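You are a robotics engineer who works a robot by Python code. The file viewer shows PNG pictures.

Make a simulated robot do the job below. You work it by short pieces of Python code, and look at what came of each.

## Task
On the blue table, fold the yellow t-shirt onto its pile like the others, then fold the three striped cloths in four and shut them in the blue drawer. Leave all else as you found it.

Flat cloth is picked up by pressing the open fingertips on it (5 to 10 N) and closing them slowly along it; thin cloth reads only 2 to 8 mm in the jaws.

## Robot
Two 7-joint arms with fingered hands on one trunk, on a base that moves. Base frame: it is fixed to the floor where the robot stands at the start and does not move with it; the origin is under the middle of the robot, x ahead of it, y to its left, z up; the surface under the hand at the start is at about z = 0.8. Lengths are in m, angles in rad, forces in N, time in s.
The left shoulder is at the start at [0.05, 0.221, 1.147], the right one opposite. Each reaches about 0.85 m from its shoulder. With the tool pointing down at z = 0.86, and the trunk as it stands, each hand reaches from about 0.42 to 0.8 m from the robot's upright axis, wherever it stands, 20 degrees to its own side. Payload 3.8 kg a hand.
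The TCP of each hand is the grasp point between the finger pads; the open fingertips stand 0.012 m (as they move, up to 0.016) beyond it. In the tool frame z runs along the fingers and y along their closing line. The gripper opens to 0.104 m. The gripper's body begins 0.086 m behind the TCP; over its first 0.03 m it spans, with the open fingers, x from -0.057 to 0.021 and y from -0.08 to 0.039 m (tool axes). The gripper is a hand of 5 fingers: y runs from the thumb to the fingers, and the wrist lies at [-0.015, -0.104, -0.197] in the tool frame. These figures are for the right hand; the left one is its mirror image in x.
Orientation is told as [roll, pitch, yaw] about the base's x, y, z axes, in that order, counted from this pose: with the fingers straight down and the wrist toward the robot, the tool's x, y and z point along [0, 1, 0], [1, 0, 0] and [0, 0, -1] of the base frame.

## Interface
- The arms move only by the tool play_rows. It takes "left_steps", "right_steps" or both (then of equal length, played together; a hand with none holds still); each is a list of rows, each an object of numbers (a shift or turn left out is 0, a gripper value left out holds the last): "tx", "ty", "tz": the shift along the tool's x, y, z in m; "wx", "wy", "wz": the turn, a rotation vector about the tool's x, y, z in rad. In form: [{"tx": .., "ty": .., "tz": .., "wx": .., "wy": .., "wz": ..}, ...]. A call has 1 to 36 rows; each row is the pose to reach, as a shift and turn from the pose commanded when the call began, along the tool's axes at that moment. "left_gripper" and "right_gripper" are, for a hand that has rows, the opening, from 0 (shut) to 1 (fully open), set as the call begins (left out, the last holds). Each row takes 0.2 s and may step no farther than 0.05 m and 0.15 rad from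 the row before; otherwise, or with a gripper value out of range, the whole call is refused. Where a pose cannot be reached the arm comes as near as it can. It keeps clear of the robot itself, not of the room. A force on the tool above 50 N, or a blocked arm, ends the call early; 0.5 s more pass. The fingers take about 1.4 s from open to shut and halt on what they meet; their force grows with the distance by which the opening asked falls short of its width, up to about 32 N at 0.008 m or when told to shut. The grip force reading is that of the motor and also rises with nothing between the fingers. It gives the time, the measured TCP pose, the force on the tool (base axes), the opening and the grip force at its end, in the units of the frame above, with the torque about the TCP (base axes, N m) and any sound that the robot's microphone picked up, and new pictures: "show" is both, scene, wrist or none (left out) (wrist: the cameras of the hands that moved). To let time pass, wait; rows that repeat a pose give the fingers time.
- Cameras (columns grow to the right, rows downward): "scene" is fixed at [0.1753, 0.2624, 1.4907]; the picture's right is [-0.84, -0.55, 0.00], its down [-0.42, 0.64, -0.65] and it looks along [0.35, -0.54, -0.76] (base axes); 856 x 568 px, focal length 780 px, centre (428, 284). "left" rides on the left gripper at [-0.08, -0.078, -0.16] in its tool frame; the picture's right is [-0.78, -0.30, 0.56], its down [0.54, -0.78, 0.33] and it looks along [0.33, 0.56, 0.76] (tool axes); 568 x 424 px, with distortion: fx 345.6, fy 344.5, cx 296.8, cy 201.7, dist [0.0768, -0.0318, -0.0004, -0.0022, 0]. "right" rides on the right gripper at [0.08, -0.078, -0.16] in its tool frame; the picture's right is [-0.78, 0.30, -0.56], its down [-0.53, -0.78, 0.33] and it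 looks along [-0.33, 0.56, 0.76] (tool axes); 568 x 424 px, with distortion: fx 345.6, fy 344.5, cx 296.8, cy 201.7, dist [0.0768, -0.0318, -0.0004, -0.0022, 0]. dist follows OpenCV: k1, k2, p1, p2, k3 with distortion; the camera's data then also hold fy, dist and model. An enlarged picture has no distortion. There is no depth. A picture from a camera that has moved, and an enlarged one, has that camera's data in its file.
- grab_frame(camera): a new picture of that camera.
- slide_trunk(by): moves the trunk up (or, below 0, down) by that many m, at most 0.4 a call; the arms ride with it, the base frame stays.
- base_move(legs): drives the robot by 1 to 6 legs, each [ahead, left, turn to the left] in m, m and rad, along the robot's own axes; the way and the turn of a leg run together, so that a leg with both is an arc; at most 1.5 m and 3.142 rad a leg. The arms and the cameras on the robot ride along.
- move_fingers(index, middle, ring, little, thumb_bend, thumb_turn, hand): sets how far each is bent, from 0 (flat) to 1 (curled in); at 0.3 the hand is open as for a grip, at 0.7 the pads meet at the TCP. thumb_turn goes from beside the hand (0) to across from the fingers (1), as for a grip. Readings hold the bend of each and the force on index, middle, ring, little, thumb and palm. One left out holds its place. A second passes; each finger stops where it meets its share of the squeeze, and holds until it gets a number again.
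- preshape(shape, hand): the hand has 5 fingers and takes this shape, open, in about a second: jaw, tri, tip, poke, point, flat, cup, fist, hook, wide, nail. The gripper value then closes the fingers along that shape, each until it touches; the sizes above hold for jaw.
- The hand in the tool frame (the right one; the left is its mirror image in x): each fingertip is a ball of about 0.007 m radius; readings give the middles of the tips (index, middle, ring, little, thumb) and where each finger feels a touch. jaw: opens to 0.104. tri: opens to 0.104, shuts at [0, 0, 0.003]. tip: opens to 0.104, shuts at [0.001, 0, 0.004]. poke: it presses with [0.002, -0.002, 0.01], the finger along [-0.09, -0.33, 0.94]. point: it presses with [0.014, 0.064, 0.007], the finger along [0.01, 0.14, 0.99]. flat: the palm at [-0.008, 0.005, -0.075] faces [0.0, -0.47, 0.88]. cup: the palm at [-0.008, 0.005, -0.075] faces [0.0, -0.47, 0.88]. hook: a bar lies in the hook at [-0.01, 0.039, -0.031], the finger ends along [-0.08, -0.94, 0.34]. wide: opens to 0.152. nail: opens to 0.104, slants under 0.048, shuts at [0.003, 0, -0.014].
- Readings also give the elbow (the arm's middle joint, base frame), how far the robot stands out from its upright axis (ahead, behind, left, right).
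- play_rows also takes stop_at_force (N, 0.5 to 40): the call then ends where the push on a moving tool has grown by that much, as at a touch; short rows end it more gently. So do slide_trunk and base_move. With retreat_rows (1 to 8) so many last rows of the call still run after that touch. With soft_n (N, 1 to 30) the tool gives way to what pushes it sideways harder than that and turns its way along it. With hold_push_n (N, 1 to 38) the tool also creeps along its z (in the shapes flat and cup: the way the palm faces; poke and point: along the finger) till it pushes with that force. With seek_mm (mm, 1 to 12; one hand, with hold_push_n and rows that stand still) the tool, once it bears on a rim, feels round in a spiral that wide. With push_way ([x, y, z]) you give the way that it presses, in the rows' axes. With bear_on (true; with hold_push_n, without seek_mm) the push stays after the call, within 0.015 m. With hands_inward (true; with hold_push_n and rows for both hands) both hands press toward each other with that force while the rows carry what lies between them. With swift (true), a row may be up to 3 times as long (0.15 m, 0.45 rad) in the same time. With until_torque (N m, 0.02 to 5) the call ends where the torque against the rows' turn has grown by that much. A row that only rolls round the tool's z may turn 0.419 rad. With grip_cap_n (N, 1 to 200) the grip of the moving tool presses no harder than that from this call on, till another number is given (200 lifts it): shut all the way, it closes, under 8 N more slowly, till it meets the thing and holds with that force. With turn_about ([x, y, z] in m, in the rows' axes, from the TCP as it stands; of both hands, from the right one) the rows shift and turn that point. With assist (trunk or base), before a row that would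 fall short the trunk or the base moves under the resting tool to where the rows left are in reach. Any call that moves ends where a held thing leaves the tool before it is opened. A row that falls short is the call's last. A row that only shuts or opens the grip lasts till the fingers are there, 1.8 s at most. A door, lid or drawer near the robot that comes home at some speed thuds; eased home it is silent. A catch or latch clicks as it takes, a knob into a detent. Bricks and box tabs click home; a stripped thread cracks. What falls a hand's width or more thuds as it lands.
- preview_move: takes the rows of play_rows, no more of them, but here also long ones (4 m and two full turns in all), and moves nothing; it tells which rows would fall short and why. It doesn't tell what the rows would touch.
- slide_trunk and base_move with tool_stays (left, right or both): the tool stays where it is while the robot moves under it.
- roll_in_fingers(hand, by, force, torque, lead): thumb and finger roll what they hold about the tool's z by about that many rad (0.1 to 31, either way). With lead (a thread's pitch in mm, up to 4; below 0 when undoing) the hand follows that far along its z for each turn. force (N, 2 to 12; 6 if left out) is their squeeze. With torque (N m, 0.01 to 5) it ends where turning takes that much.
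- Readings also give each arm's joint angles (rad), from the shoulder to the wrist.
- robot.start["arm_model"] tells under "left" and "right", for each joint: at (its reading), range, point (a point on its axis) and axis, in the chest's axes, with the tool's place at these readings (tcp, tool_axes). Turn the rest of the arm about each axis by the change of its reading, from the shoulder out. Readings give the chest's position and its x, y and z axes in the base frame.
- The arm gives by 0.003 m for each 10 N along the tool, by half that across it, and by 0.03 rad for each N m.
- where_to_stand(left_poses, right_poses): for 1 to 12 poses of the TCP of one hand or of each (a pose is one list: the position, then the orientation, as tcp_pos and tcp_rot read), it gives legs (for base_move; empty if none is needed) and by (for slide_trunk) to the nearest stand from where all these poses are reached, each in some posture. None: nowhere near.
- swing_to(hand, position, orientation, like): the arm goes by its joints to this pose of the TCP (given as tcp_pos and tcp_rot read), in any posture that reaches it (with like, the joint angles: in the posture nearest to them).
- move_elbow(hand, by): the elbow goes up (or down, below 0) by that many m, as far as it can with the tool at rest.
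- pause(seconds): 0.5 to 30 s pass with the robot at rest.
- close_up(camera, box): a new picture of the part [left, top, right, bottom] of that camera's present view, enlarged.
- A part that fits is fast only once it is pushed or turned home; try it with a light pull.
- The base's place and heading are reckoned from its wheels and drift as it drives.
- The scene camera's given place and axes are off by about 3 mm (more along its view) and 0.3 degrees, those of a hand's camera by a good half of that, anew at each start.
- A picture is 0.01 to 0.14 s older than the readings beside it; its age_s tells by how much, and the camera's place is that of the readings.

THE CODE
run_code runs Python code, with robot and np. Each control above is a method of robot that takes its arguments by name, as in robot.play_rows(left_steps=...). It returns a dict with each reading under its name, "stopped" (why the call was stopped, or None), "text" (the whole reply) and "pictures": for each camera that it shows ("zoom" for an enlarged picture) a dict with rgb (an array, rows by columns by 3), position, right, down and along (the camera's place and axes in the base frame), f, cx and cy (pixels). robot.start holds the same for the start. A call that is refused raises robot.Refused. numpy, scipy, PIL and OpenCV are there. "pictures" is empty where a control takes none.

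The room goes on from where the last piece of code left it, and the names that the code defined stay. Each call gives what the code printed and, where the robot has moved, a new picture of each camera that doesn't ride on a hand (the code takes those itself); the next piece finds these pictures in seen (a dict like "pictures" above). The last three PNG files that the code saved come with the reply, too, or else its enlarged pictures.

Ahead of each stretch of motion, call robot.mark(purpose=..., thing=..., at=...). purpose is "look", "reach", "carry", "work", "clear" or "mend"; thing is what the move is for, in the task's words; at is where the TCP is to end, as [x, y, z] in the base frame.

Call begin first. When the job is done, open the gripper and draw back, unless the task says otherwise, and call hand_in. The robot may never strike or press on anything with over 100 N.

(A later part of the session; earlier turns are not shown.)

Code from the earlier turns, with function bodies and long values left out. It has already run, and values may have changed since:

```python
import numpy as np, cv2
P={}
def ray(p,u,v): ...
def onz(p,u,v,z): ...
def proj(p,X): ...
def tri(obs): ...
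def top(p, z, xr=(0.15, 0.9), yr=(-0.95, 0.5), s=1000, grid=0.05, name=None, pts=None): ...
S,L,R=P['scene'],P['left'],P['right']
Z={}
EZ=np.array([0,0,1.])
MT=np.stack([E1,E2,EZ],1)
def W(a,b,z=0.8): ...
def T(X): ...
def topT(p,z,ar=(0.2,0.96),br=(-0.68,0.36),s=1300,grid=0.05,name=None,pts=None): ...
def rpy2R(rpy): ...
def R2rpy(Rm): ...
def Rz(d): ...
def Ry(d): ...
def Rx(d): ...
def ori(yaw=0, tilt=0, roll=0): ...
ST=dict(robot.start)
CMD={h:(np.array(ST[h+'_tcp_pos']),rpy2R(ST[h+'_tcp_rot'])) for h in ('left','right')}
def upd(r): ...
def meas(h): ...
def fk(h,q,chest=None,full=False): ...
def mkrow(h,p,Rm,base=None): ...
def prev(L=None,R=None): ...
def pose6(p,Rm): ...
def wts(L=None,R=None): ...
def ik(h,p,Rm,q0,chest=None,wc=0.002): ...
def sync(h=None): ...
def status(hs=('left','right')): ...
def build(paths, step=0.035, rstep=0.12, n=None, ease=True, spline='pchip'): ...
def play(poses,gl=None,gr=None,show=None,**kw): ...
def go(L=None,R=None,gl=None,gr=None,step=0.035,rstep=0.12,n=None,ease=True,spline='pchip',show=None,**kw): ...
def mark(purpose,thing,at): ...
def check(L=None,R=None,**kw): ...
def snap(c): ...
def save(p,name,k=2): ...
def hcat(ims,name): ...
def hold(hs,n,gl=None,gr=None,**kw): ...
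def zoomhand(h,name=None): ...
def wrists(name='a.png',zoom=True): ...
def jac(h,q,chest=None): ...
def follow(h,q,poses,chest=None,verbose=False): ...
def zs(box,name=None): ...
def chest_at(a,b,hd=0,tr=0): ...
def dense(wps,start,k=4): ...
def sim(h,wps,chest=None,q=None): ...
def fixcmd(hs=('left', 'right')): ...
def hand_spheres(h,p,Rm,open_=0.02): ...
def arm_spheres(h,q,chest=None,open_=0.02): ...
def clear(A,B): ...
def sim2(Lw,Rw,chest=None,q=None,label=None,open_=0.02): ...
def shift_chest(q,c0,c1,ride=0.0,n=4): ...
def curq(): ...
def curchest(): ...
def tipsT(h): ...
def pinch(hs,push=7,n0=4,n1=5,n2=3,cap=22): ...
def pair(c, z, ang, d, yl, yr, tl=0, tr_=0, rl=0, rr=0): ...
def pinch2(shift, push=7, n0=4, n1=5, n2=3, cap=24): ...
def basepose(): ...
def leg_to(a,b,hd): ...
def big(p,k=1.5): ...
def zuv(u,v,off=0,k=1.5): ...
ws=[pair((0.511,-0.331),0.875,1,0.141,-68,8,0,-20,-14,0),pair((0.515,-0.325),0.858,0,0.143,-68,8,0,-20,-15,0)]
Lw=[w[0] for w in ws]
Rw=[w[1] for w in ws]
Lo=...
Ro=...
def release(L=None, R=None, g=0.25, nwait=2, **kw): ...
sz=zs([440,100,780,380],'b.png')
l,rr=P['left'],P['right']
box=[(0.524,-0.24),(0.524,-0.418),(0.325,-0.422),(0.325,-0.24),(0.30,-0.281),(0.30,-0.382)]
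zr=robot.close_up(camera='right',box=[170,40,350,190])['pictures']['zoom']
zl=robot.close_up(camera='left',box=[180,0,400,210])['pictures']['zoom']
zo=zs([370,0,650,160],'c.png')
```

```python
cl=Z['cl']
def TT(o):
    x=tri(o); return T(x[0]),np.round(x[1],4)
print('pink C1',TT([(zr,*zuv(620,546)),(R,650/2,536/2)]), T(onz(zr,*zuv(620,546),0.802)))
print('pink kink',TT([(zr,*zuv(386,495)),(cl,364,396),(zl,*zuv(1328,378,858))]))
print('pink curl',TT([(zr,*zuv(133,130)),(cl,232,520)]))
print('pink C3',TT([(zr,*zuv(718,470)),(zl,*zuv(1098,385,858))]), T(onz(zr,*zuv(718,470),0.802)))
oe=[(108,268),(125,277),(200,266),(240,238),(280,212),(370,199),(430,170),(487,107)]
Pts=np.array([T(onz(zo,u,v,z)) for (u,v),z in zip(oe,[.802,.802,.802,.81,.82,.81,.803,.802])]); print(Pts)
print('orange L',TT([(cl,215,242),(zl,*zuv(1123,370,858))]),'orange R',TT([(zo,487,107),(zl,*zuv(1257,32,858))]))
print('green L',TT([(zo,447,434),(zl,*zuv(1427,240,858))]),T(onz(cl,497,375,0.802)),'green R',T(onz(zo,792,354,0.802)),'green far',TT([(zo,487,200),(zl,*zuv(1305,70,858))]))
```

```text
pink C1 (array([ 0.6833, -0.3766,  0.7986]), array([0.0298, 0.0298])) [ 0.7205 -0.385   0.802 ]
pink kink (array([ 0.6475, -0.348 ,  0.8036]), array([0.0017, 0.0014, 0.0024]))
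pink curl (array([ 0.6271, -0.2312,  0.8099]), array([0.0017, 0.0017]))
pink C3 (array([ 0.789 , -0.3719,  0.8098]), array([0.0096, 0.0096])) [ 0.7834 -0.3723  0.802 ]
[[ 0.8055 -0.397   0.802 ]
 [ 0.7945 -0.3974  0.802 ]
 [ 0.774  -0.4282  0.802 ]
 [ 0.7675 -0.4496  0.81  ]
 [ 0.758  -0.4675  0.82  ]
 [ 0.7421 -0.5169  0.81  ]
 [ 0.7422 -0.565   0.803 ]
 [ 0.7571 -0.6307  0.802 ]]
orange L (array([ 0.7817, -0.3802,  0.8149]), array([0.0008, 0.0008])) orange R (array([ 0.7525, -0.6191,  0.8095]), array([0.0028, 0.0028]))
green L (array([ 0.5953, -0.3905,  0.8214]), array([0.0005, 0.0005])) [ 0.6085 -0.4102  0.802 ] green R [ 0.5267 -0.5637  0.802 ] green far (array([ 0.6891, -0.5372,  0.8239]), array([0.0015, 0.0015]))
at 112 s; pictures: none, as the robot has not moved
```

```python
def chest_at(a,b,hd=0,tr=0):
    trs=[-0.2,-0.09,-0.08,0,0.05,0.1,0.2]
    bow=np.interp(tr,trs,[24.3,15.4,14.5,8.1,5.05,2.7,0]); x=np.interp(tr,trs,[0.087,0.0452,0.041,0.0093,-0.006,-0.017,-0.031]); z=np.interp(tr,trs,[0.93,1.0548,1.066,1.1525,1.2035,1.254,1.355])
    M=MT@Rz(hd); return W(a,b,0)+M@np.array([x,0,z]), M@Ry(bow)
def travel(): return -ST['trunk travel left (down, up)'][0]-0.225
def ride(q): return q
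pkL=(W(0.640,-0.242,0.812),ori(-72,3)); pkR=(W(0.708,-0.363,0.812),ori(60,3))
def up(pose,dz): return (pose[0]+EZ*dz,pose[1])
for (ba,bb,hd,tr) in [(0.005,-0.25,0,-0.05),(0.005,-0.22,8,-0.03),(0.005,-0.25,8,-0.03),(0.005,-0.28,8,-0.03)]:
    a0,b0,h0=basepose(); q0=shift_chest(curq(),curchest(),chest_at(a0,b0,h0,tr),ride=-0.03)
    ch=chest_at(ba,bb,hd,tr)
    q1=sim2([up(pkL,0.06),pkL],[up(pkR,0.06),pkR],ch,q0,f'{ba,bb,hd,tr} pick')
    ws=[pair((0.62,-0.22),0.98,-5,0.2,-60,45),pair((0.56,0.07),1.10,0,0.22,-50,45),pair((0.45,0.075),0.97,0,0.22,-50,45,10,10),pair((0.34,0.075),0.825,0,0.22,-50,45,10,10)]
    sim2([w[0] for w in ws],[w[1] for w in ws],ch,q1,'      lay')
```

```text
(0.005, -0.25, 0, -0.05) pick l: err 0.000@1 marg 0.66 j6@0 elb [0.33 0.03 0.96] | r: err 0.000@1 marg 0.47 j4@1 elb [ 0.28 -0.63  0.97] |  clear (0.045, 4, 3) @ 0
      lay l: err 0.000@2 marg 0.08 j5@3 elb [0.33 0.05 0.97] | r: err 0.000@0 marg 0.12 j2@1 elb [ 0.32 -0.46  0.93] |  clear (0.056, 4, 3) @ 0
(0.005, -0.22, 8, -0.03) pick l: err 0.000@1 marg 0.28 j2@1 elb [0.23 0.18 0.98] | r: err 0.000@1 marg 0.64 j4@1 elb [ 0.31 -0.58  0.99] |  clear (0.045, 4, 3) @ 0
      lay l: err 0.000@3 marg 0.21 j6@1 elb [-0.06  0.24  0.97] | r: err 0.000@0 marg 0.36 j4@3 elb [ 0.32 -0.46  0.93] |  clear (0.056, 4, 3) @ 0
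(0.005, -0.25, 8, -0.03) pick l: err 0.000@1 marg 0.37 j2@1 elb [0.24 0.15 0.98] | r: err 0.000@1 marg 0.65 j4@1 elb [ 0.32 -0.61  0.99] |  clear (0.045, 4, 3) @ 0
      lay l: err 0.000@3 marg 0.20 j6@1 elb [-0.05  0.22  0.97] | r: err 0.000@0 marg 0.34 j2@1 elb [ 0.33 -0.46  0.93] |  clear (0.056, 4, 3) @ 0
(0.005, -0.28, 8, -0.03) pick l: err 0.000@1 marg 0.44 j4@1 elb [0.22 0.14 0.98] | r: err 0.000@1 marg 0.65 j4@1 elb [ 0.32 -0.63  0.99] |  clear (0.045, 4, 3) @ 0
      lay l: err 0.001@3 marg 0.18 j6@1 elb [ 0.3  -0.    1.01] | r: err 0.000@0 marg 0.24 j2@1 elb [ 0.33 -0.46  0.94] |  clear (0.056, 4, 3) @ 0
at 112 s; pictures: none, as the robot has not moved
```

```python
s=snap('scene')
for uv in [(745,513),(700,535),(672,566)]:
    print(uv,[T(onz(s,*uv,z)).round(3) for z in (0.2,0.35,0.5,0.7)])
wts(None,[(W(0.80,-0.5,0.83),ori())]); wts([(W(0.78,-0.05,0.83),ori())],[(W(0.78,-0.5,0.83),ori())])
zs([560,380,856,568],'a.png');
```

```text
(745, 513) [array([ 0.112, -0.506,  0.2  ]), array([ 0.114, -0.414,  0.35 ]), array([ 0.116, -0.322,  0.5  ]), array([ 0.119, -0.199,  0.7  ])]
(700, 535) [array([ 0.15 , -0.418,  0.2  ]), array([ 0.147, -0.336,  0.35 ]), array([ 0.145, -0.254,  0.5  ]), array([ 0.142, -0.145,  0.7  ])]
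(672, 566) [array([ 0.157, -0.34 ,  0.2  ]), array([ 0.154, -0.267,  0.35 ]), array([ 0.15 , -0.194,  0.5  ]), array([ 0.146, -0.097,  0.7  ])]
legs: [[0.075, 0.0, 0.0], [0.0, 0.0, 1.047]]
by: -0.2
legs: [[0.075, 0.075, 0.0]]
by: -0.3
at 112 s; pictures: scene, a.png
```

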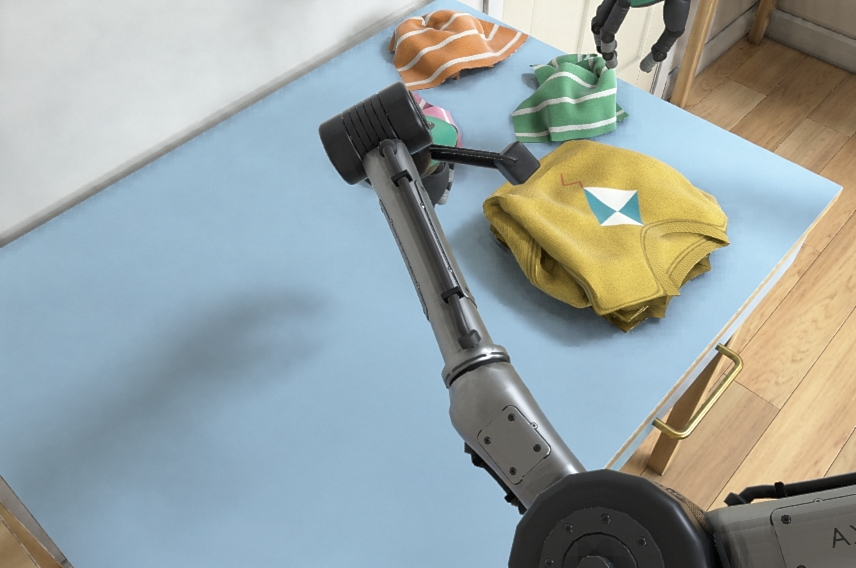

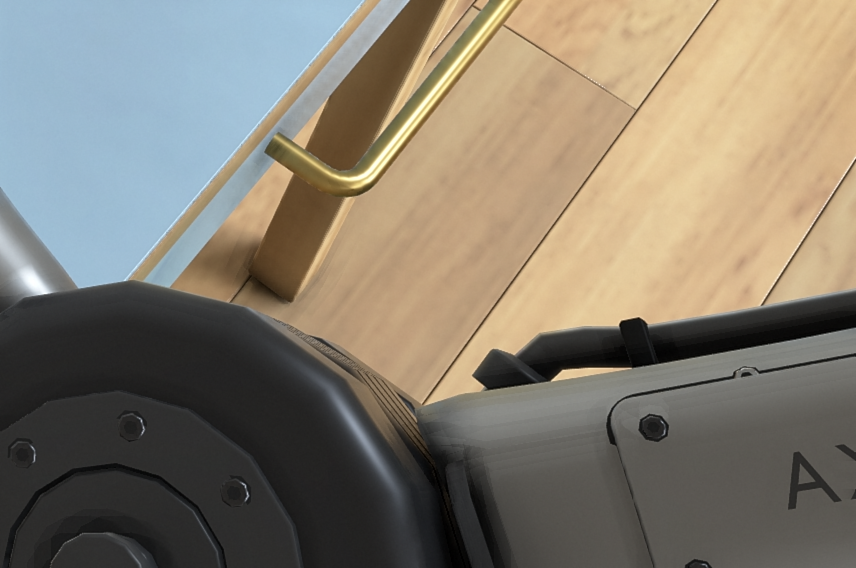

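```python
mark('reach','pink striped cloth',pkR[0])
r=upd(robot.base_move(legs=[leg_to(0.0,-0.275,3)])); sync(); status()
r=upd(robot.slide_trunk(by=-0.14,tool_stays='both')); sync()
Lw=[up(pkL,0.065)];Rw=[up(pkR,0.07)]
sim2(Lw+[pkL],Rw+[pkR]); 
go(L=Lw,R=Rw,gl=0.24,gr=0.2,step=0.035); status(); wrists('a.png',True)
hcat([topT(P['left'],0.808,ar=(0.56,0.84),br=(-0.45,-0.17),s=2200,pts=tipsT('left')),topT(P['right'],0.804,ar=(0.56,0.84),br=(-0.45,-0.17),s=2200,pts=tipsT('right'))],'c.png')
```

```text
left T [ 0.5476 -0.0382  0.9493] cmd [ 0.5476 -0.0382  0.9493] yaw/tilt/roll [-51.5   5.   -0.2] F [-0.2  0.3 -0.1] w 0.0277 gf 0.0 ff [0.0, 0.0, 0.1, 0.1, 0.0, 0.1] q [0.775, 0.792, -0.665, 1.477, 1.414, -1.107, -0.642]
right T [ 0.5988 -0.384   0.9494] cmd [ 0.5988 -0.384   0.9494] yaw/tilt/roll [43.4  4.8  0.2] F [ 1.   1.8 -0.3] w 0.0266 gf 0.0 ff [0.0, 0.0, 0.1, 0.0, 0.1, 0.1] q [0.866, 0.634, -0.792, 1.477, 1.079, -1.023, -0.18]
t 114.2 stopped None base [ 0.0003 -0.2788] 2.79 chest [-0.0143 -0.2774  1.2543] bow 2.8 [-0.325, 0.131]
 l: err 0.000@1 marg 0.61 j2@1 elb [ 0.32 -0.    0.98] | r: err 0.000@1 marg 0.48 j4@1 elb [ 0.3  -0.65  0.99] |  clear (0.045, 4, 3) @ 0
left T [ 0.6401 -0.2423  0.8755] cmd [ 0.64  -0.242  0.877] yaw/tilt/roll [-71.8   2.7  -0.3] F [-0.6  0.7  0.5] w 0.0262 gf 0.1 ff [0.0, 0.0, 0.1, 0.0, 0.0, 0.0] q [1.34, 0.215, -0.82, 1.011, 1.33, -1.326, -0.763]
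right T [ 0.7078 -0.3618  0.8803] cmd [ 0.708 -0.363  0.882] yaw/tilt/roll [60.1  2.9  0.1] F [1.6 2.5 0.2] w 0.0201 gf 0.0 ff [0.0, 0.1, 0.0, 0.0, 0.0, 0.0] q [1.381, 0.323, -0.737, 0.86, 1.274, -1.269, -0.728]
t 119.1 stopped None base [-0.     -0.2789] 2.79 chest [ 0.0266 -0.276   1.1102] bow 11.1 [-0.185, 0.271]
at 119 s; pictures: scene, a.png, c.png
```

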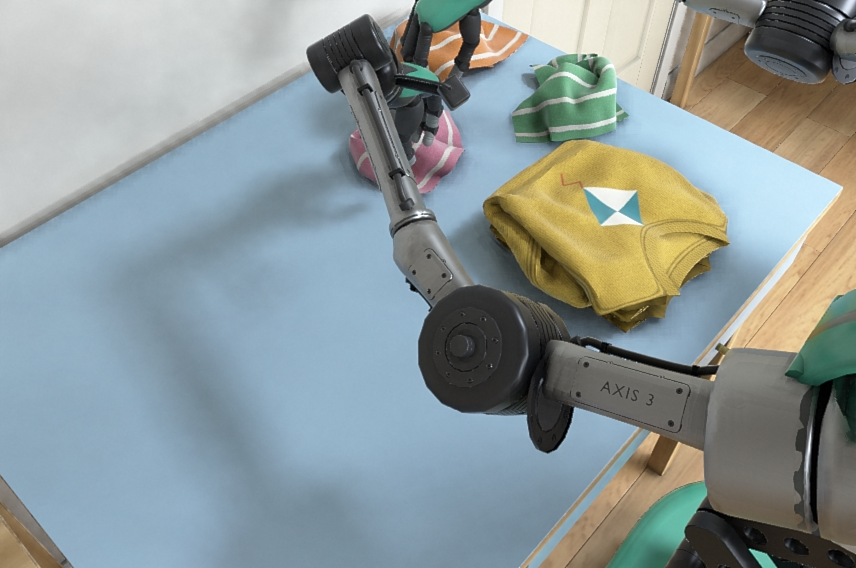

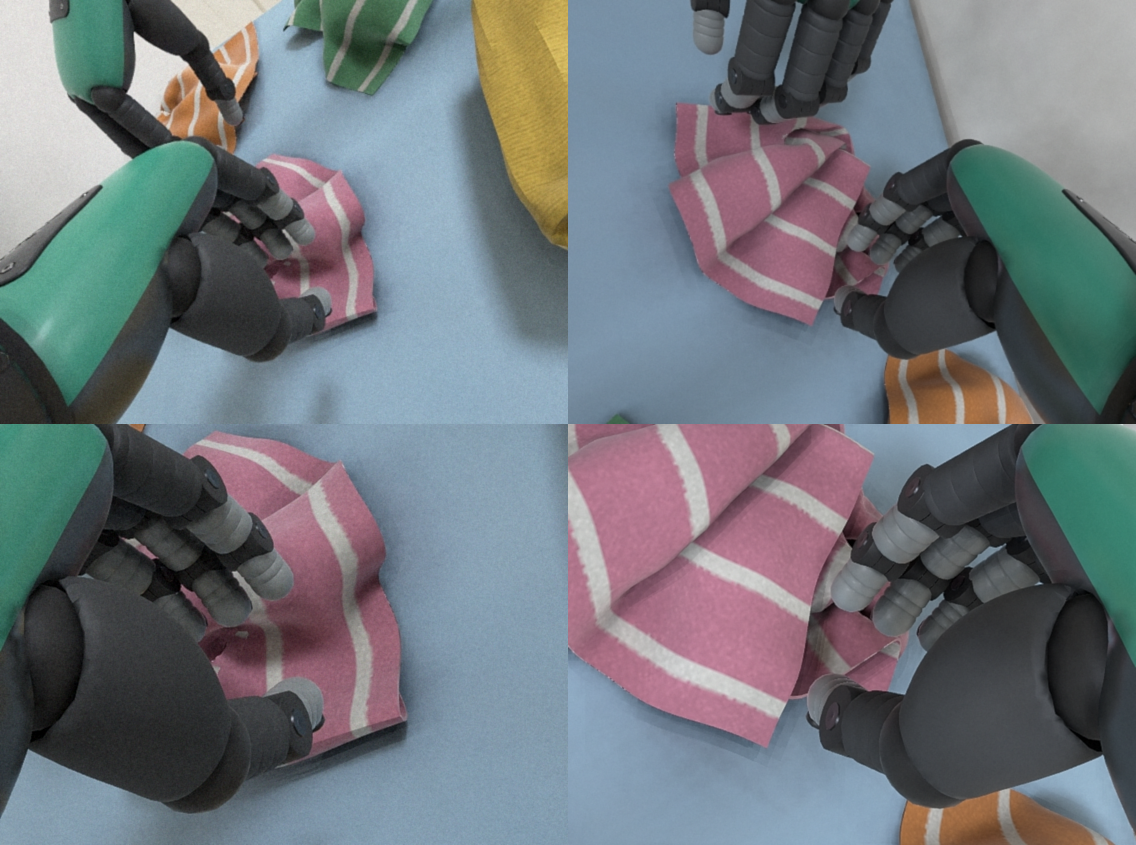

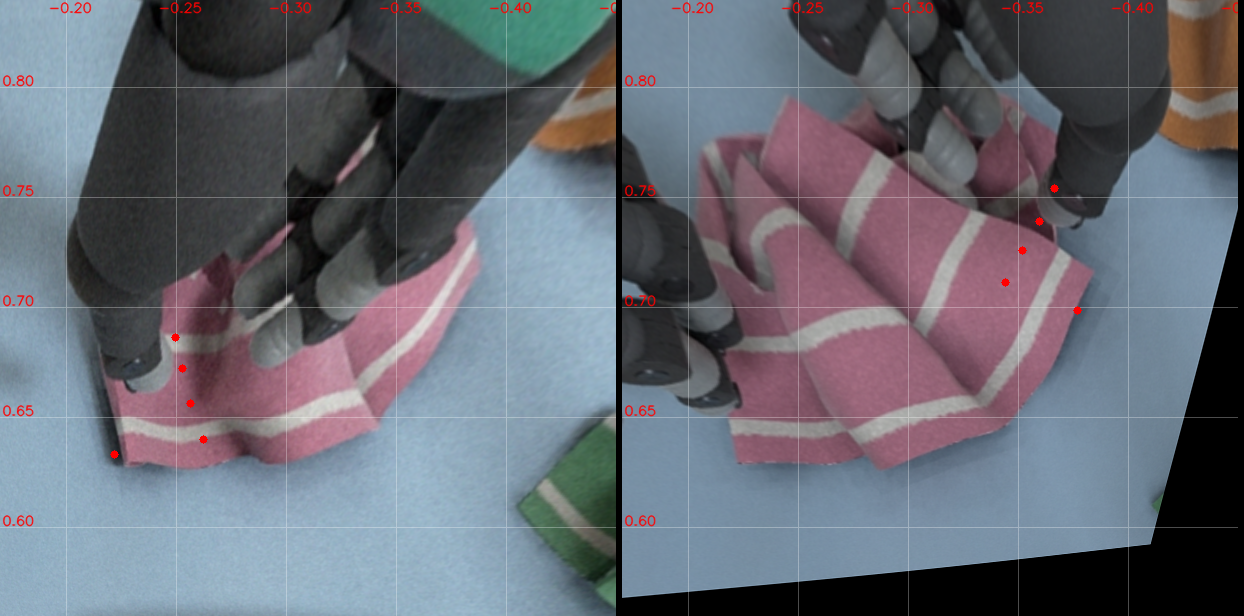

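```python
pkL=(W(0.647,-0.240,0.812),ori(-76,3)); pkR=(W(0.702,-0.366,0.812),ori(60,3,-5))
go(L=[up(pkL,0.035),up(pkL,0.006)],R=[up(pkR,0.035),up(pkR,0.006)],step=0.018)
mark('work','pink striped cloth',pkR[0])
pinch2({'left':0.004,'right':0.003},push=6,n0=3,n1=4,n2=2,cap=20); wrists()
```

```text
left T [ 0.6474 -0.2398  0.8124] cmd [ 0.6474 -0.2398  0.8124] yaw/tilt/roll [-75.8   2.9   0.1] F [-1.  1.  5.] w 0.0258 gf 0.0 ff [0.1, 0.0, 0.1, 0.1, 4.5, 0.1] q [1.299, 0.147, -0.819, 0.82, 1.344, -1.265, -0.986]
right T [ 0.7021 -0.3653  0.81  ] cmd [ 0.7021 -0.3653  0.81  ] yaw/tilt/roll [60.3  2.9 -4.8] F [1.4 2.1 0.4] w 0.0205 gf 0.1 ff [0.1, 0.0, 0.0, 0.0, 0.0, 0.1] q [1.227, 0.361, -0.756, 0.96, 1.208, -1.121, -0.759]
t 121.8 stopped None base [-0.     -0.2789] 2.79 chest [ 0.0257 -0.2759  1.1102] bow 11.0 [-0.185, 0.271]
  widths [0.0, 0.0]
left T [ 0.6481 -0.2441  0.8129] cmd [ 0.6481 -0.2441  0.8129] yaw/tilt/roll [-75.8   3.    0.2] F [-0.8  0.9  4.2] w 0.0 gf 19.8 ff [0.1, 0.0, 0.0, 0.0, 0.0, 0.0] q [1.302, 0.134, -0.819, 0.806, 1.342, -1.262, -0.99]
right T [ 0.7039 -0.3638  0.8098] cmd [ 0.7039 -0.3638  0.8098] yaw/tilt/roll [60.3  3.  -4.9] F [1.4 1.4 5.7] w 0.0 gf 20.0 ff [0.1, 0.0, 0.0, 0.1, 0.0, 0.0] q [1.234, 0.349, -0.756, 0.942, 1.206, -1.117, -0.766]
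t 124.0 stopped None base [-0.    -0.279] 2.79 chest [ 0.0254 -0.2761  1.1102] bow 11.0 [-0.185, 0.271]
at 124 s; pictures: scene, a.png
```

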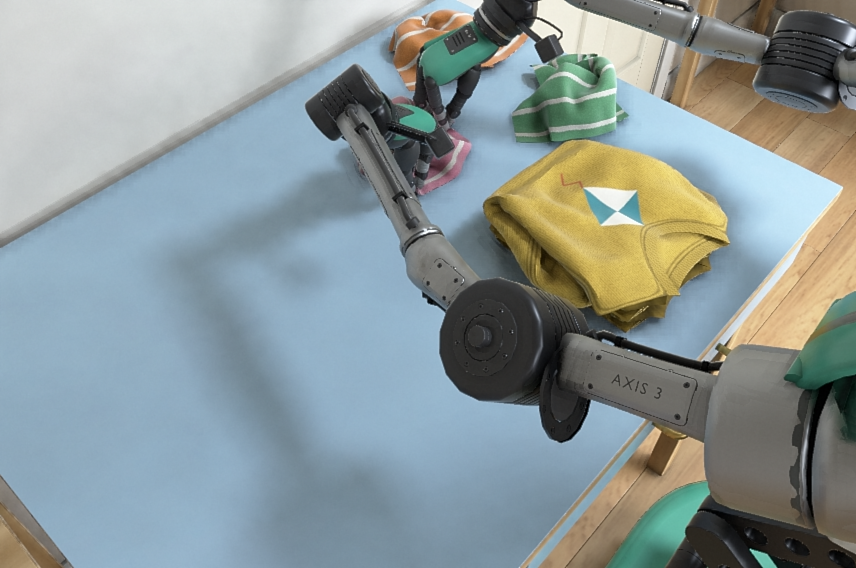

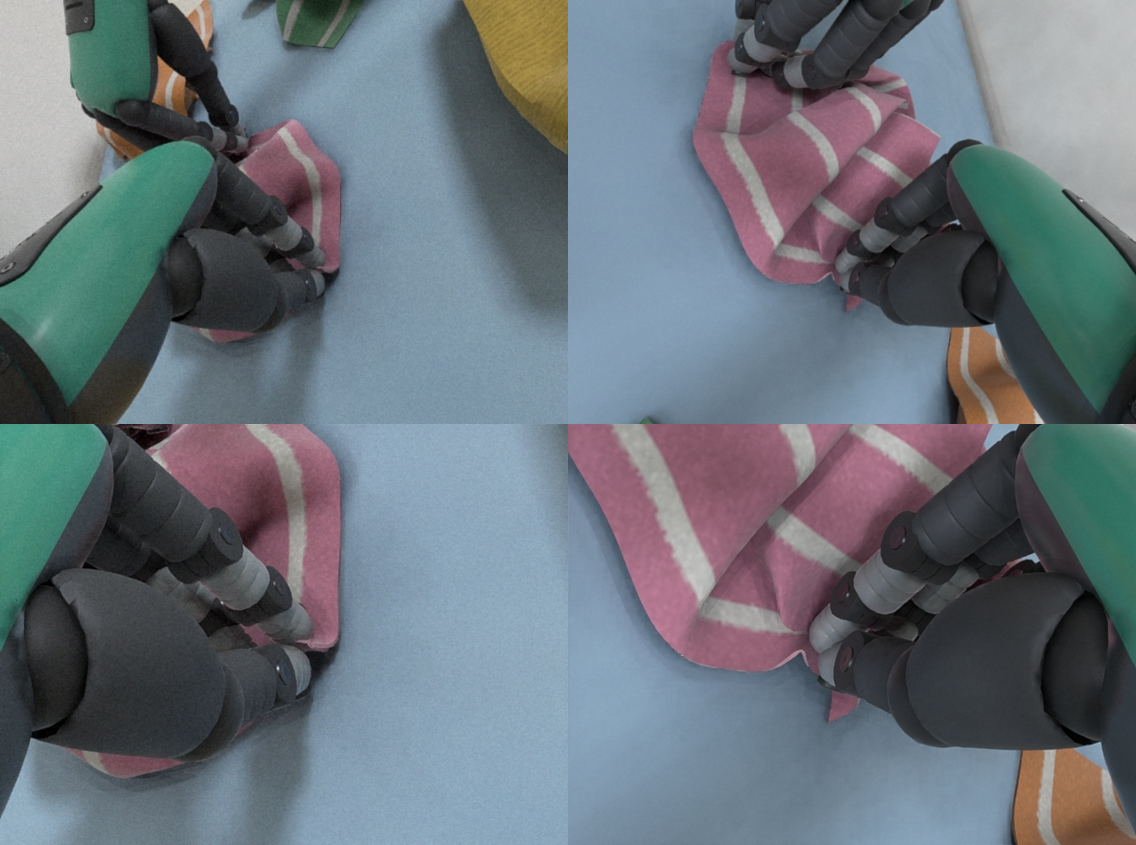

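```python
mark('carry','pink striped cloth',W(0.57,-0.03,1.10))
ws=[((W(0.645,-0.235,0.88),ori(-74,3)),(W(0.692,-0.368,0.88),ori(58,3,-3))),pair((0.625,-0.22),1.02,-3,0.18,-62,45),pair((0.565,0.0),1.11,0,0.19,-55,42)]
Lw=[w[0] for w in ws];Rw=[w[1] for w in ws]
sim2(Lw,Rw); check(L=Lw,R=Rw)
go(L=Lw,R=Rw,step=0.032); status(); wrists('a.png',False)
```

```text
l: err 0.000@0 marg 0.14 j6@2 elb [ 0.33 -0.    1.01] | r: err 0.000@0 marg 0.26 j2@2 elb [ 0.34 -0.58  1.  ] |  clear (0.047, 4, 3) @ 0
16 rows; every row is in reach
left T [0.566  0.0956 1.1101] cmd [0.565 0.095 1.11 ] yaw/tilt/roll [-55.   -0.2  -0.2] F [-0.6  0.1  0. ] w 0.0 gf 20.0 ff [0.0, 0.1, 0.1, 0.1, 0.0, 0.1] q [1.646, 0.777, -0.548, 1.075, 1.478, -1.88, -0.724]
right T [ 0.5664 -0.0948  1.1085] cmd [ 0.565 -0.095  1.11 ] yaw/tilt/roll [41.8 -0.2 -0. ] F [0.8 0.9 0.1] w 0.0 gf 19.8 ff [0.0, 0.0, 0.1, 0.0, 0.0, 0.0] q [1.885, -0.084, -1.049, 1.045, 1.15, -1.48, 0.386]
t 128.1 stopped None base [-0.     -0.2789] 2.79 chest [ 0.0266 -0.2762  1.1105] bow 11.1 [-0.185, 0.271]
at 129 s; pictures: scene, a.png
```

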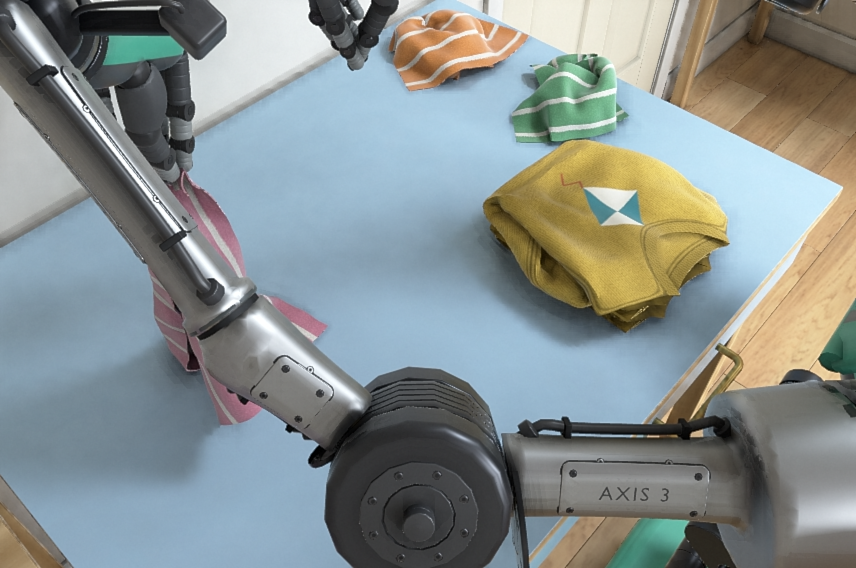

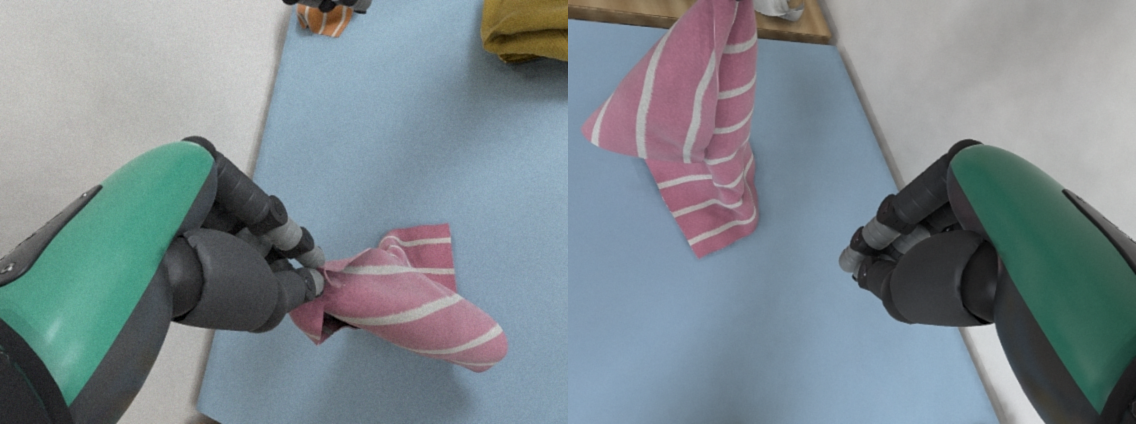

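```python
l,rr,s=P['left'],P['right'],snap('scene')
zl=robot.close_up(camera='left',box=[270,200,530,400])['pictures']['zoom']; zr=robot.close_up(camera='right',box=[0,0,250,280])['pictures']['zoom']
hcat([big(zl),big(zr)],'a.png'); sz=zs([80,150,400,450],'b.png')
print('C1',TT([(s,222,425),(l,488,372),(rr,14,133)]))
print('on table',TT([(s,327,327),(l,451,224),(rr,700-568,258)]))
```

```text
C1 (array([0.5043, 0.141 , 0.8573]), array([0.0133, 0.0027, 0.0156]))
on table (array([ 0.5636, -0.0192,  0.8036]), array([0.0001, 0.002 , 0.0021]))
at 132 s; pictures: a.png, b.png
```

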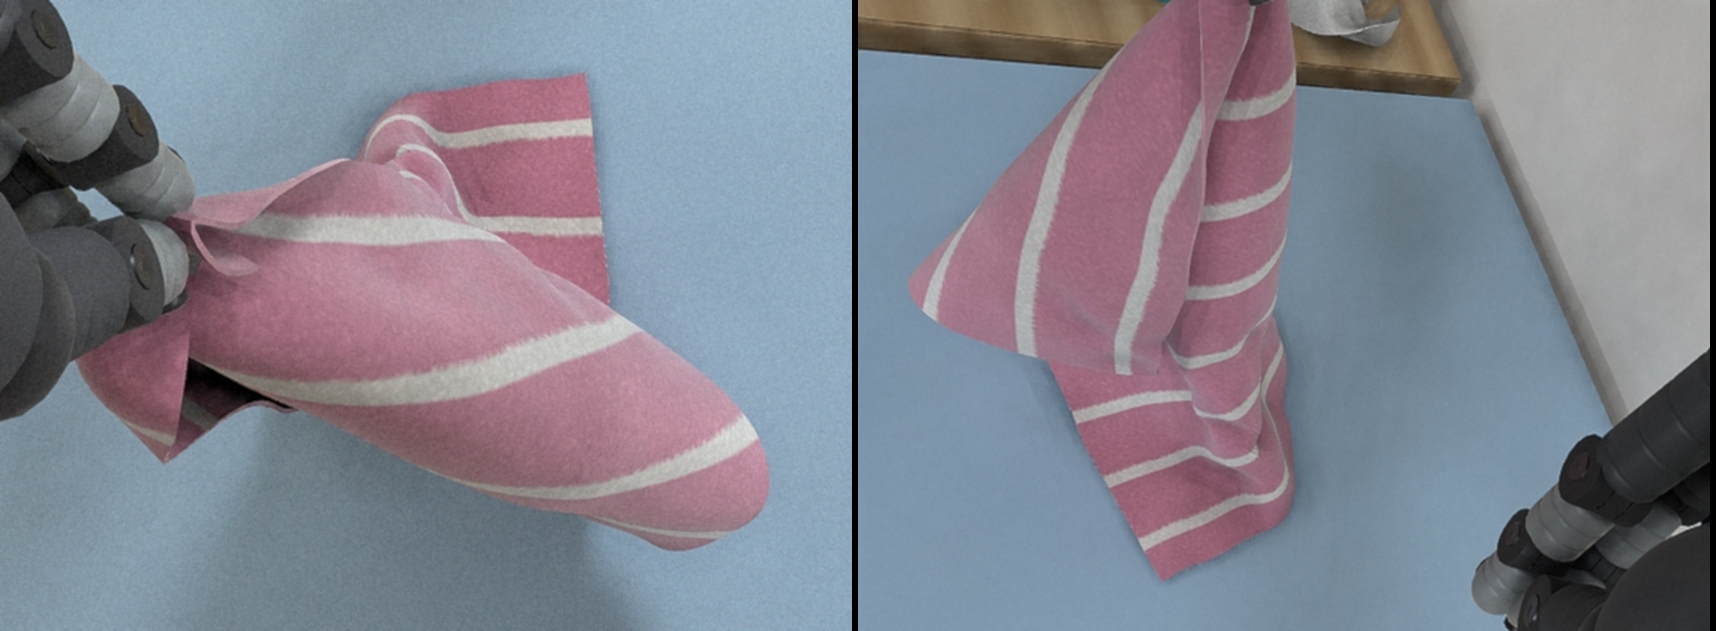

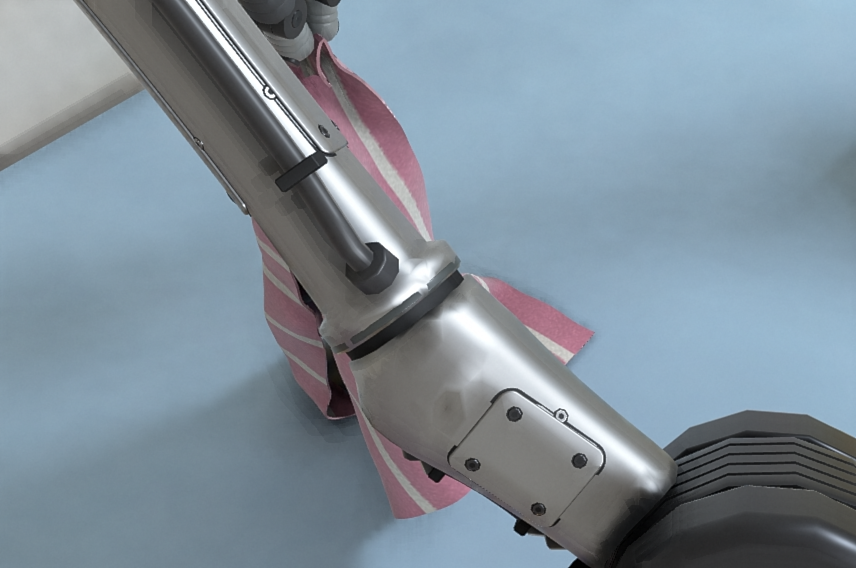

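```python
Lw=[(W(0.505,0.17,1.0),ori(-50,4)),(W(0.43,0.24,0.875),ori(-45,8)),(W(0.40,0.262,0.825),ori(-45,10))]
Rw=[(W(0.55,-0.2,1.06),ori(45)),(W(0.5,-0.35,0.99),ori(50)),(W(0.47,-0.42,0.97),ori(55))]
sim2(Lw,Rw); check(L=Lw,R=Rw)
mark('carry','pink striped cloth',Lw[-1][0])
go(L=Lw,R=Rw,step=0.028,gr=0.35); status()
Lo=[(W(0.40,0.262,0.829),ori(-45,10)),(W(0.385,0.262,0.86),ori(-45,8)),(W(0.40,0.1,0.95),ori(-55,0)),(W(0.42,-0.17,0.96),ori(-62,0))]
print(sim('left',Lo))
mark('clear','pink striped cloth',Lo[-1][0])
release(L=Lo,g=0.35,step=0.04); status(); wrists('a.png',False); sz=zs([20,220,440,568],'b.png')
```

```text
l: err 0.000@1 marg 0.19 j6@0 elb [0.02 0.22 0.99] | r: err 0.000@2 marg 0.38 j4@2 elb [ 0.29 -0.69  1.04] |  clear (0.164, 3, 3) @ 0
13 rows; every row is in reach
left T [0.4007 0.2623 0.8258] cmd [0.4   0.262 0.825] yaw/tilt/roll [-45.2   9.6  -0.2] F [-0.3  0.6  0.3] w 0.0 gf 20.0 ff [0.0, 0.0, 0.0, 0.0, 0.0, 0.0] q [-0.098, 1.073, 0.548, 1.433, 1.829, -1.412, -1.229]
right T [ 0.4697 -0.419   0.9697] cmd [ 0.47 -0.42  0.97] yaw/tilt/roll [54.6 -0.3 -0.2] F [1.3 2.  0.2] w 0.0357 gf 0.0 ff [0.0, 0.1, 0.0, 0.0, 0.1, 0.0] q [1.269, 1.155, -0.817, 2.138, 1.557, -1.281, 0.003]
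t 138.6 stopped None base [ 0.0001 -0.2789] 2.79 chest [ 0.0266 -0.276   1.1103] bow 11.1 [-0.185, 0.271]
{'err': 0.0, 'marg': 0.28, 'j': 2, 'elbow': array([0.03, 0.21, 0.97]), 'q': array([-0.39,  2.29,  0.67,  2.2 ,  2.21, -0.57, -0.27])}
left T [ 0.4202 -0.1703  0.9607] cmd [ 0.42 -0.17  0.96] yaw/tilt/roll [-61.8  -0.1  -0.1] F [-0.3  0.8  0.4] w 0.035 gf 0.1 ff [0.0, 0.0, 0.0, 0.0, 0.1, 0.1] q [-0.414, 2.265, 0.702, 2.201, 2.175, -0.599, -0.243]
right T [ 0.4696 -0.4197  0.97  ] cmd [ 0.47 -0.42  0.97] yaw/tilt/roll [54.5 -0.4 -0.2] F [ 1.3  2.  -0.2] w 0.0357 gf 0.1 ff [0.0, 0.0, 0.0, 0.1, 0.0, 0.0] q [1.269, 1.157, -0.817, 2.14, 1.557, -1.283, 0.002]
t 142.3 stopped None base [-0.     -0.2789] 2.79 chest [ 0.0265 -0.2761  1.1104] bow 11.1 [-0.185, 0.271]
at 142 s; pictures: scene, a.png, b.png
```

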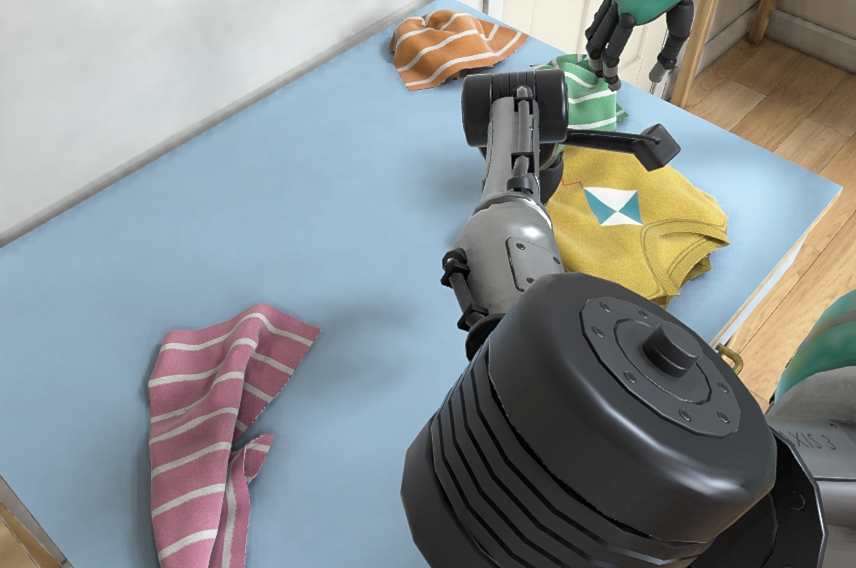

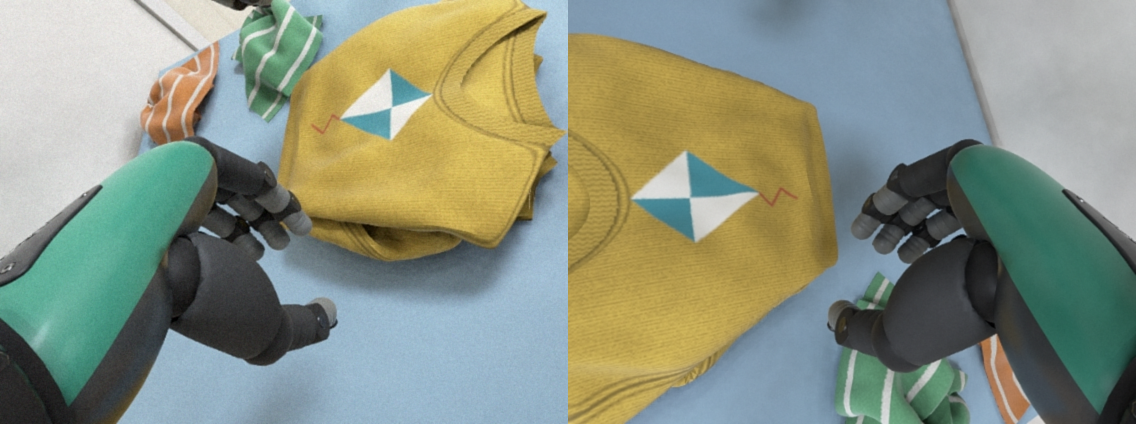

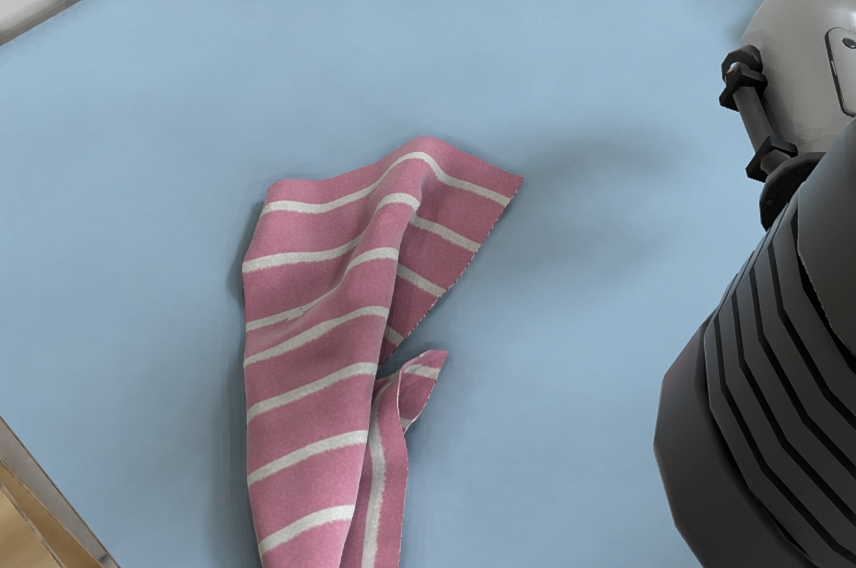

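```python
l,rr=P['left'],P['right']
szz=zs([560,160,760,340]); zl=robot.close_up(camera='left',box=[400,0,568,270])['pictures']['zoom']
hcat([szz['rgb'],big(zl,1.35)],'a.png')
print('shoulder L',TT([(sz0,402,435) if False else (S|{'rgb':None},599,315),(l,495,246)]))
print('collar L',TT([(S,680,294),(l,564,133)]),'collar R',TT([(S,730,242),(l,523,5)]))
hcat([topT(szz,0.845,ar=(0.24,0.56),br=(-0.5,-0.16),s=1700),topT(l,0.845,ar=(0.24,0.56),br=(-0.5,-0.16),s=1700),topT(rr,0.85,ar=(0.24,0.56),br=(-0.5,-0.16),s=1700)],'b.png')
a0,b0,h0=basepose()
QL=np.array([1.0,0.9,-1.0,2.2,1.2,-1.2,0.3])
for trn in (0.0,0.04):
  for yw in (45,55):
    ch=chest_at(a0,b0,h0,trn); q0=shift_chest(curq(),curchest(),ch)
    hl=(W(0.33,-0.258,0.90),ori(-yw)); hr=(W(0.33,-0.40,0.90),ori(yw))
    q0['left']=ik('left',*hl,QL,ch)[0]; print(q0['left'])
    q1=sim2([hl,up(hl,-0.055),(W(0.40,-0.258,0.92),ori(-yw+5)),(W(0.55,-0.258,0.92),ori(-38))],[hr,up(hr,-0.055),(W(0.40,-0.40,0.92),ori(yw-5)),(W(0.55,-0.40,0.92),ori(38))],ch,q0,f'{trn} {yw}')
    ch2=chest_at(a0,b0,h0,-0.11); q2=shift_chest(q1,ch,ch2)
    sim2([(W(0.68,-0.258,0.88),ori(-36,-5)),(W(0.74,-0.258,0.825),ori(-36,-10))],[(W(0.68,-0.40,0.88),ori(36,-5)),(W(0.74,-0.40,0.825),ori(36,-10))],ch2,q2,'    far')
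```

```text
shoulder L (array([ 0.3399, -0.2082,  0.8408]), array([0.0006, 0.0006]))
collar L (array([ 0.2921, -0.2875,  0.8443]), array([0.0005, 0.0005])) collar R (array([ 0.3056, -0.4669,  0.7817]), array([0.005, 0.005]))
[ 1.3261  0.8425 -1.4233  2.4702  0.8412 -1.2159  0.8184]
0.0 45 l: err 0.000@1 marg 0.04 j4@0 elb [0.22 0.15 1.05] | r: err 0.045@0 marg 0.04 j4@0 elb [ 0.25 -0.71  1.07] |  clear (0.056, 11, 11) @ 3
    far l: err 0.012@1 marg -0.21 j4@1 elb [0.35 0.07 1.  ] | r: err 0.000@1 marg 0.51 j4@1 elb [ 0.34 -0.66  0.97] |  clear (0.017, 11, 11) @ 1
[ 1.2669  0.8678 -1.3505  2.4353  0.9624 -1.142   0.5592]
0.0 55 l: err 0.000@1 marg 0.08 j4@0 elb [0.21 0.16 1.04] | r: err 0.040@0 marg 0.05 j4@2 elb [ 0.25 -0.71  1.07] |  clear (0.049, 3, 3) @ 2
    far l: err 0.012@1 marg -0.21 j4@1 elb [0.35 0.07 0.99] | r: err 0.000@1 marg 0.51 j4@1 elb [ 0.32 -0.69  0.97] |  clear (0.016, 11, 11) @ 1
[ 1.062   0.8259 -1.3567  2.3939  0.7069 -1.1887  0.7156]
0.04 45 l: err 0.000@3 marg 0.12 j4@0 elb [0.19 0.15 1.05] | r: err 0.040@0 marg 0.05 j4@1 elb [ 0.24 -0.7   1.09] |  clear (0.055, 3, 3) @ 1
    far l: err 0.012@1 marg -0.21 j4@1 elb [0.35 0.06 0.98] | r: err 0.000@1 marg 0.51 j4@1 elb [ 0.32 -0.69  0.97] |  clear (0.016, 11, 11) @ 1
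[ 1.0289  0.8448 -1.2979  2.3585  0.8453 -1.1133  0.4636]
0.04 55 l: err 0.000@3 marg 0.15 j4@0 elb [0.18 0.15 1.05] | r: err 0.000@0 marg 0.01 j4@0 elb [ 0.24 -0.7   1.09] |  clear (0.047, 3, 3) @ 0
    far l: err 0.012@1 marg -0.21 j4@1 elb [0.35 0.06 0.97] | r: err 0.000@1 marg 0.51 j4@1 elb [ 0.32 -0.68  0.96] |  clear (0.016, 11, 11) @ 1
at 142 s; pictures: a.png, b.png
```

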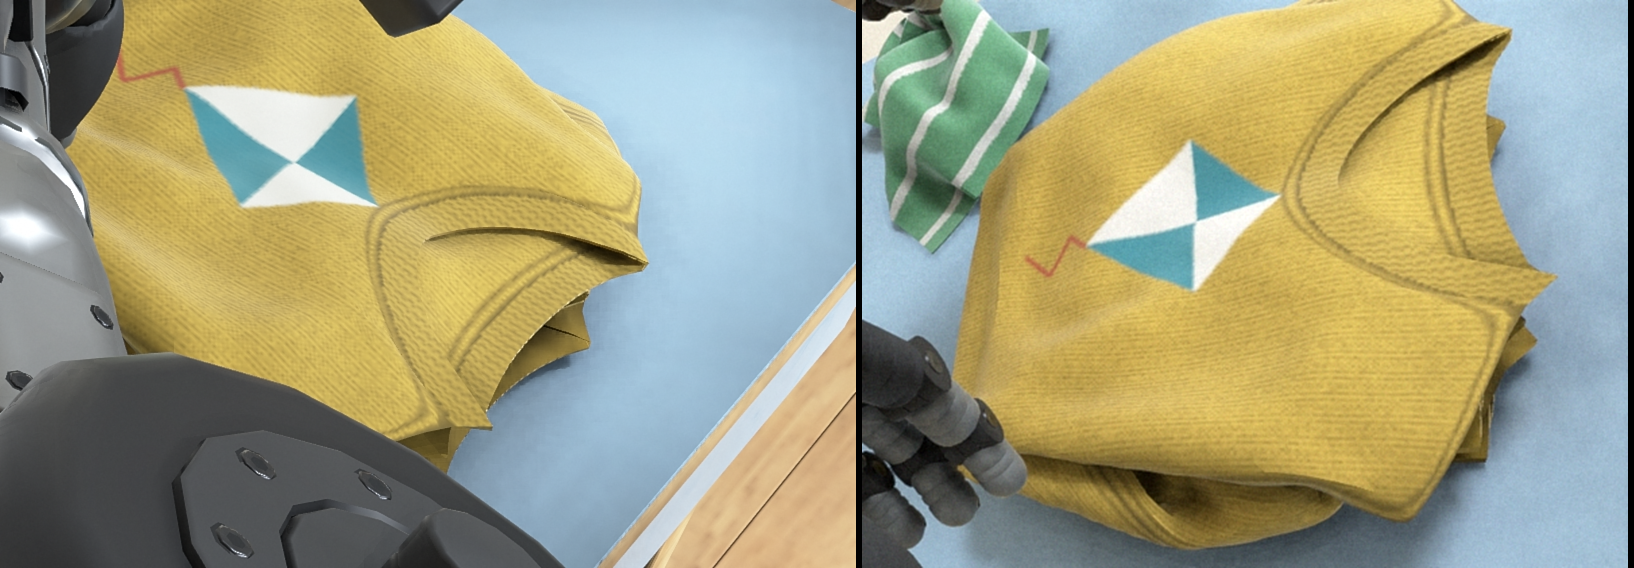

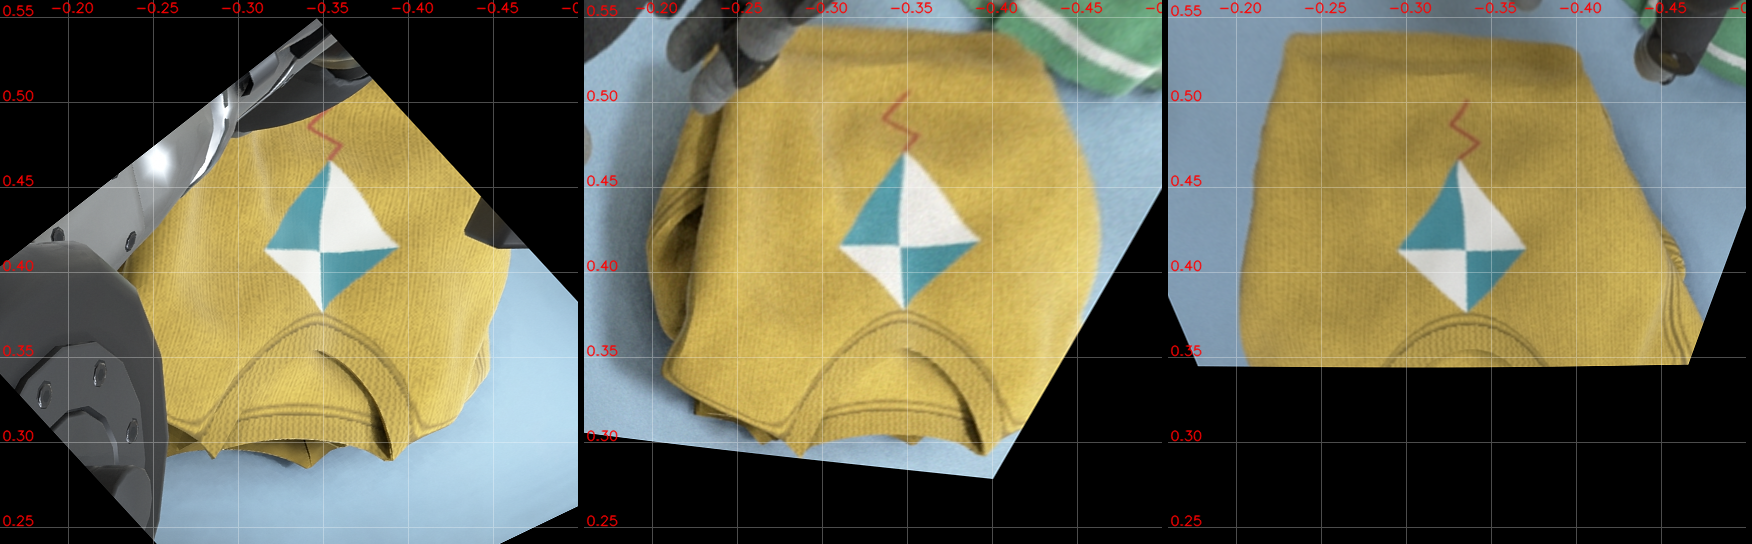

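```python
pkL=(W(0.329,-0.262,0.84),ori(-48)); pkR=(W(0.322,-0.401,0.84),ori(48))
trn=0.06
ch=chest_at(0.0,-0.332,0,trn)
mark('mend','yellow t-shirt',pkL[0])
r=upd(robot.base_move(legs=[leg_to(-0.002,-0.332,0)])); sync()
r=upd(robot.slide_trunk(by=trn-travel(),tool_stays='both')); sync(); status()
qL=ik('left',*up(pkL,0.055),QL)[0]; print(qL, follow('left',ST['left_joint angles'],dense([up(pkL,0.055)],meas('left')))[-1])
print(sim('right',[up(pkR,0.055),pkR]))
```

```text
left T [ 0.4242 -0.2434  0.9601] cmd [ 0.4242 -0.2434  0.9601] yaw/tilt/roll [-64.5  -0.1  -0.1] F [-0.5  0.6 -0.1] w 0.035 gf 0.0 ff [0.0, 0.0, 0.0, 0.1, 0.0, 0.1] q [-0.803, 2.407, 0.611, 2.077, 2.065, -0.333, -0.298]
right T [ 0.4613 -0.4947  0.9692] cmd [ 0.4613 -0.4947  0.9692] yaw/tilt/roll [51.9 -0.2 -0. ] F [1.1 1.8 0.3] w 0.0357 gf 0.0 ff [0.0, 0.0, 0.1, 0.0, 0.1, 0.1] q [1.023, 1.121, -0.991, 2.021, 1.401, -1.045, -0.106]
t 146.1 stopped None base [ 0.0013 -0.3283] 0.04 chest [-0.0079 -0.3309  1.2139] bow 4.5 [-0.285, 0.171]
[ 0.7531  1.0478 -1.1363  2.4254  0.7342 -1.0508  0.4898] (array([-0.8572,  2.5445,  0.4772,  2.4254,  0.3281, -0.4859,  1.6873]), np.float64(4.49634955650607e-08), array([0.2467, 0.044 , 1.3375]), array([ 0.2703, -0.1744,  1.0923]))
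{'err': 0.0, 'marg': 0.06, 'j': 4, 'elbow': array([ 0.14, -0.79,  1.08]), 'q': array([ 0.7 ,  1.05, -1.26,  2.35,  0.57, -0.92,  0.52])}
at 146 s; pictures: scene
```

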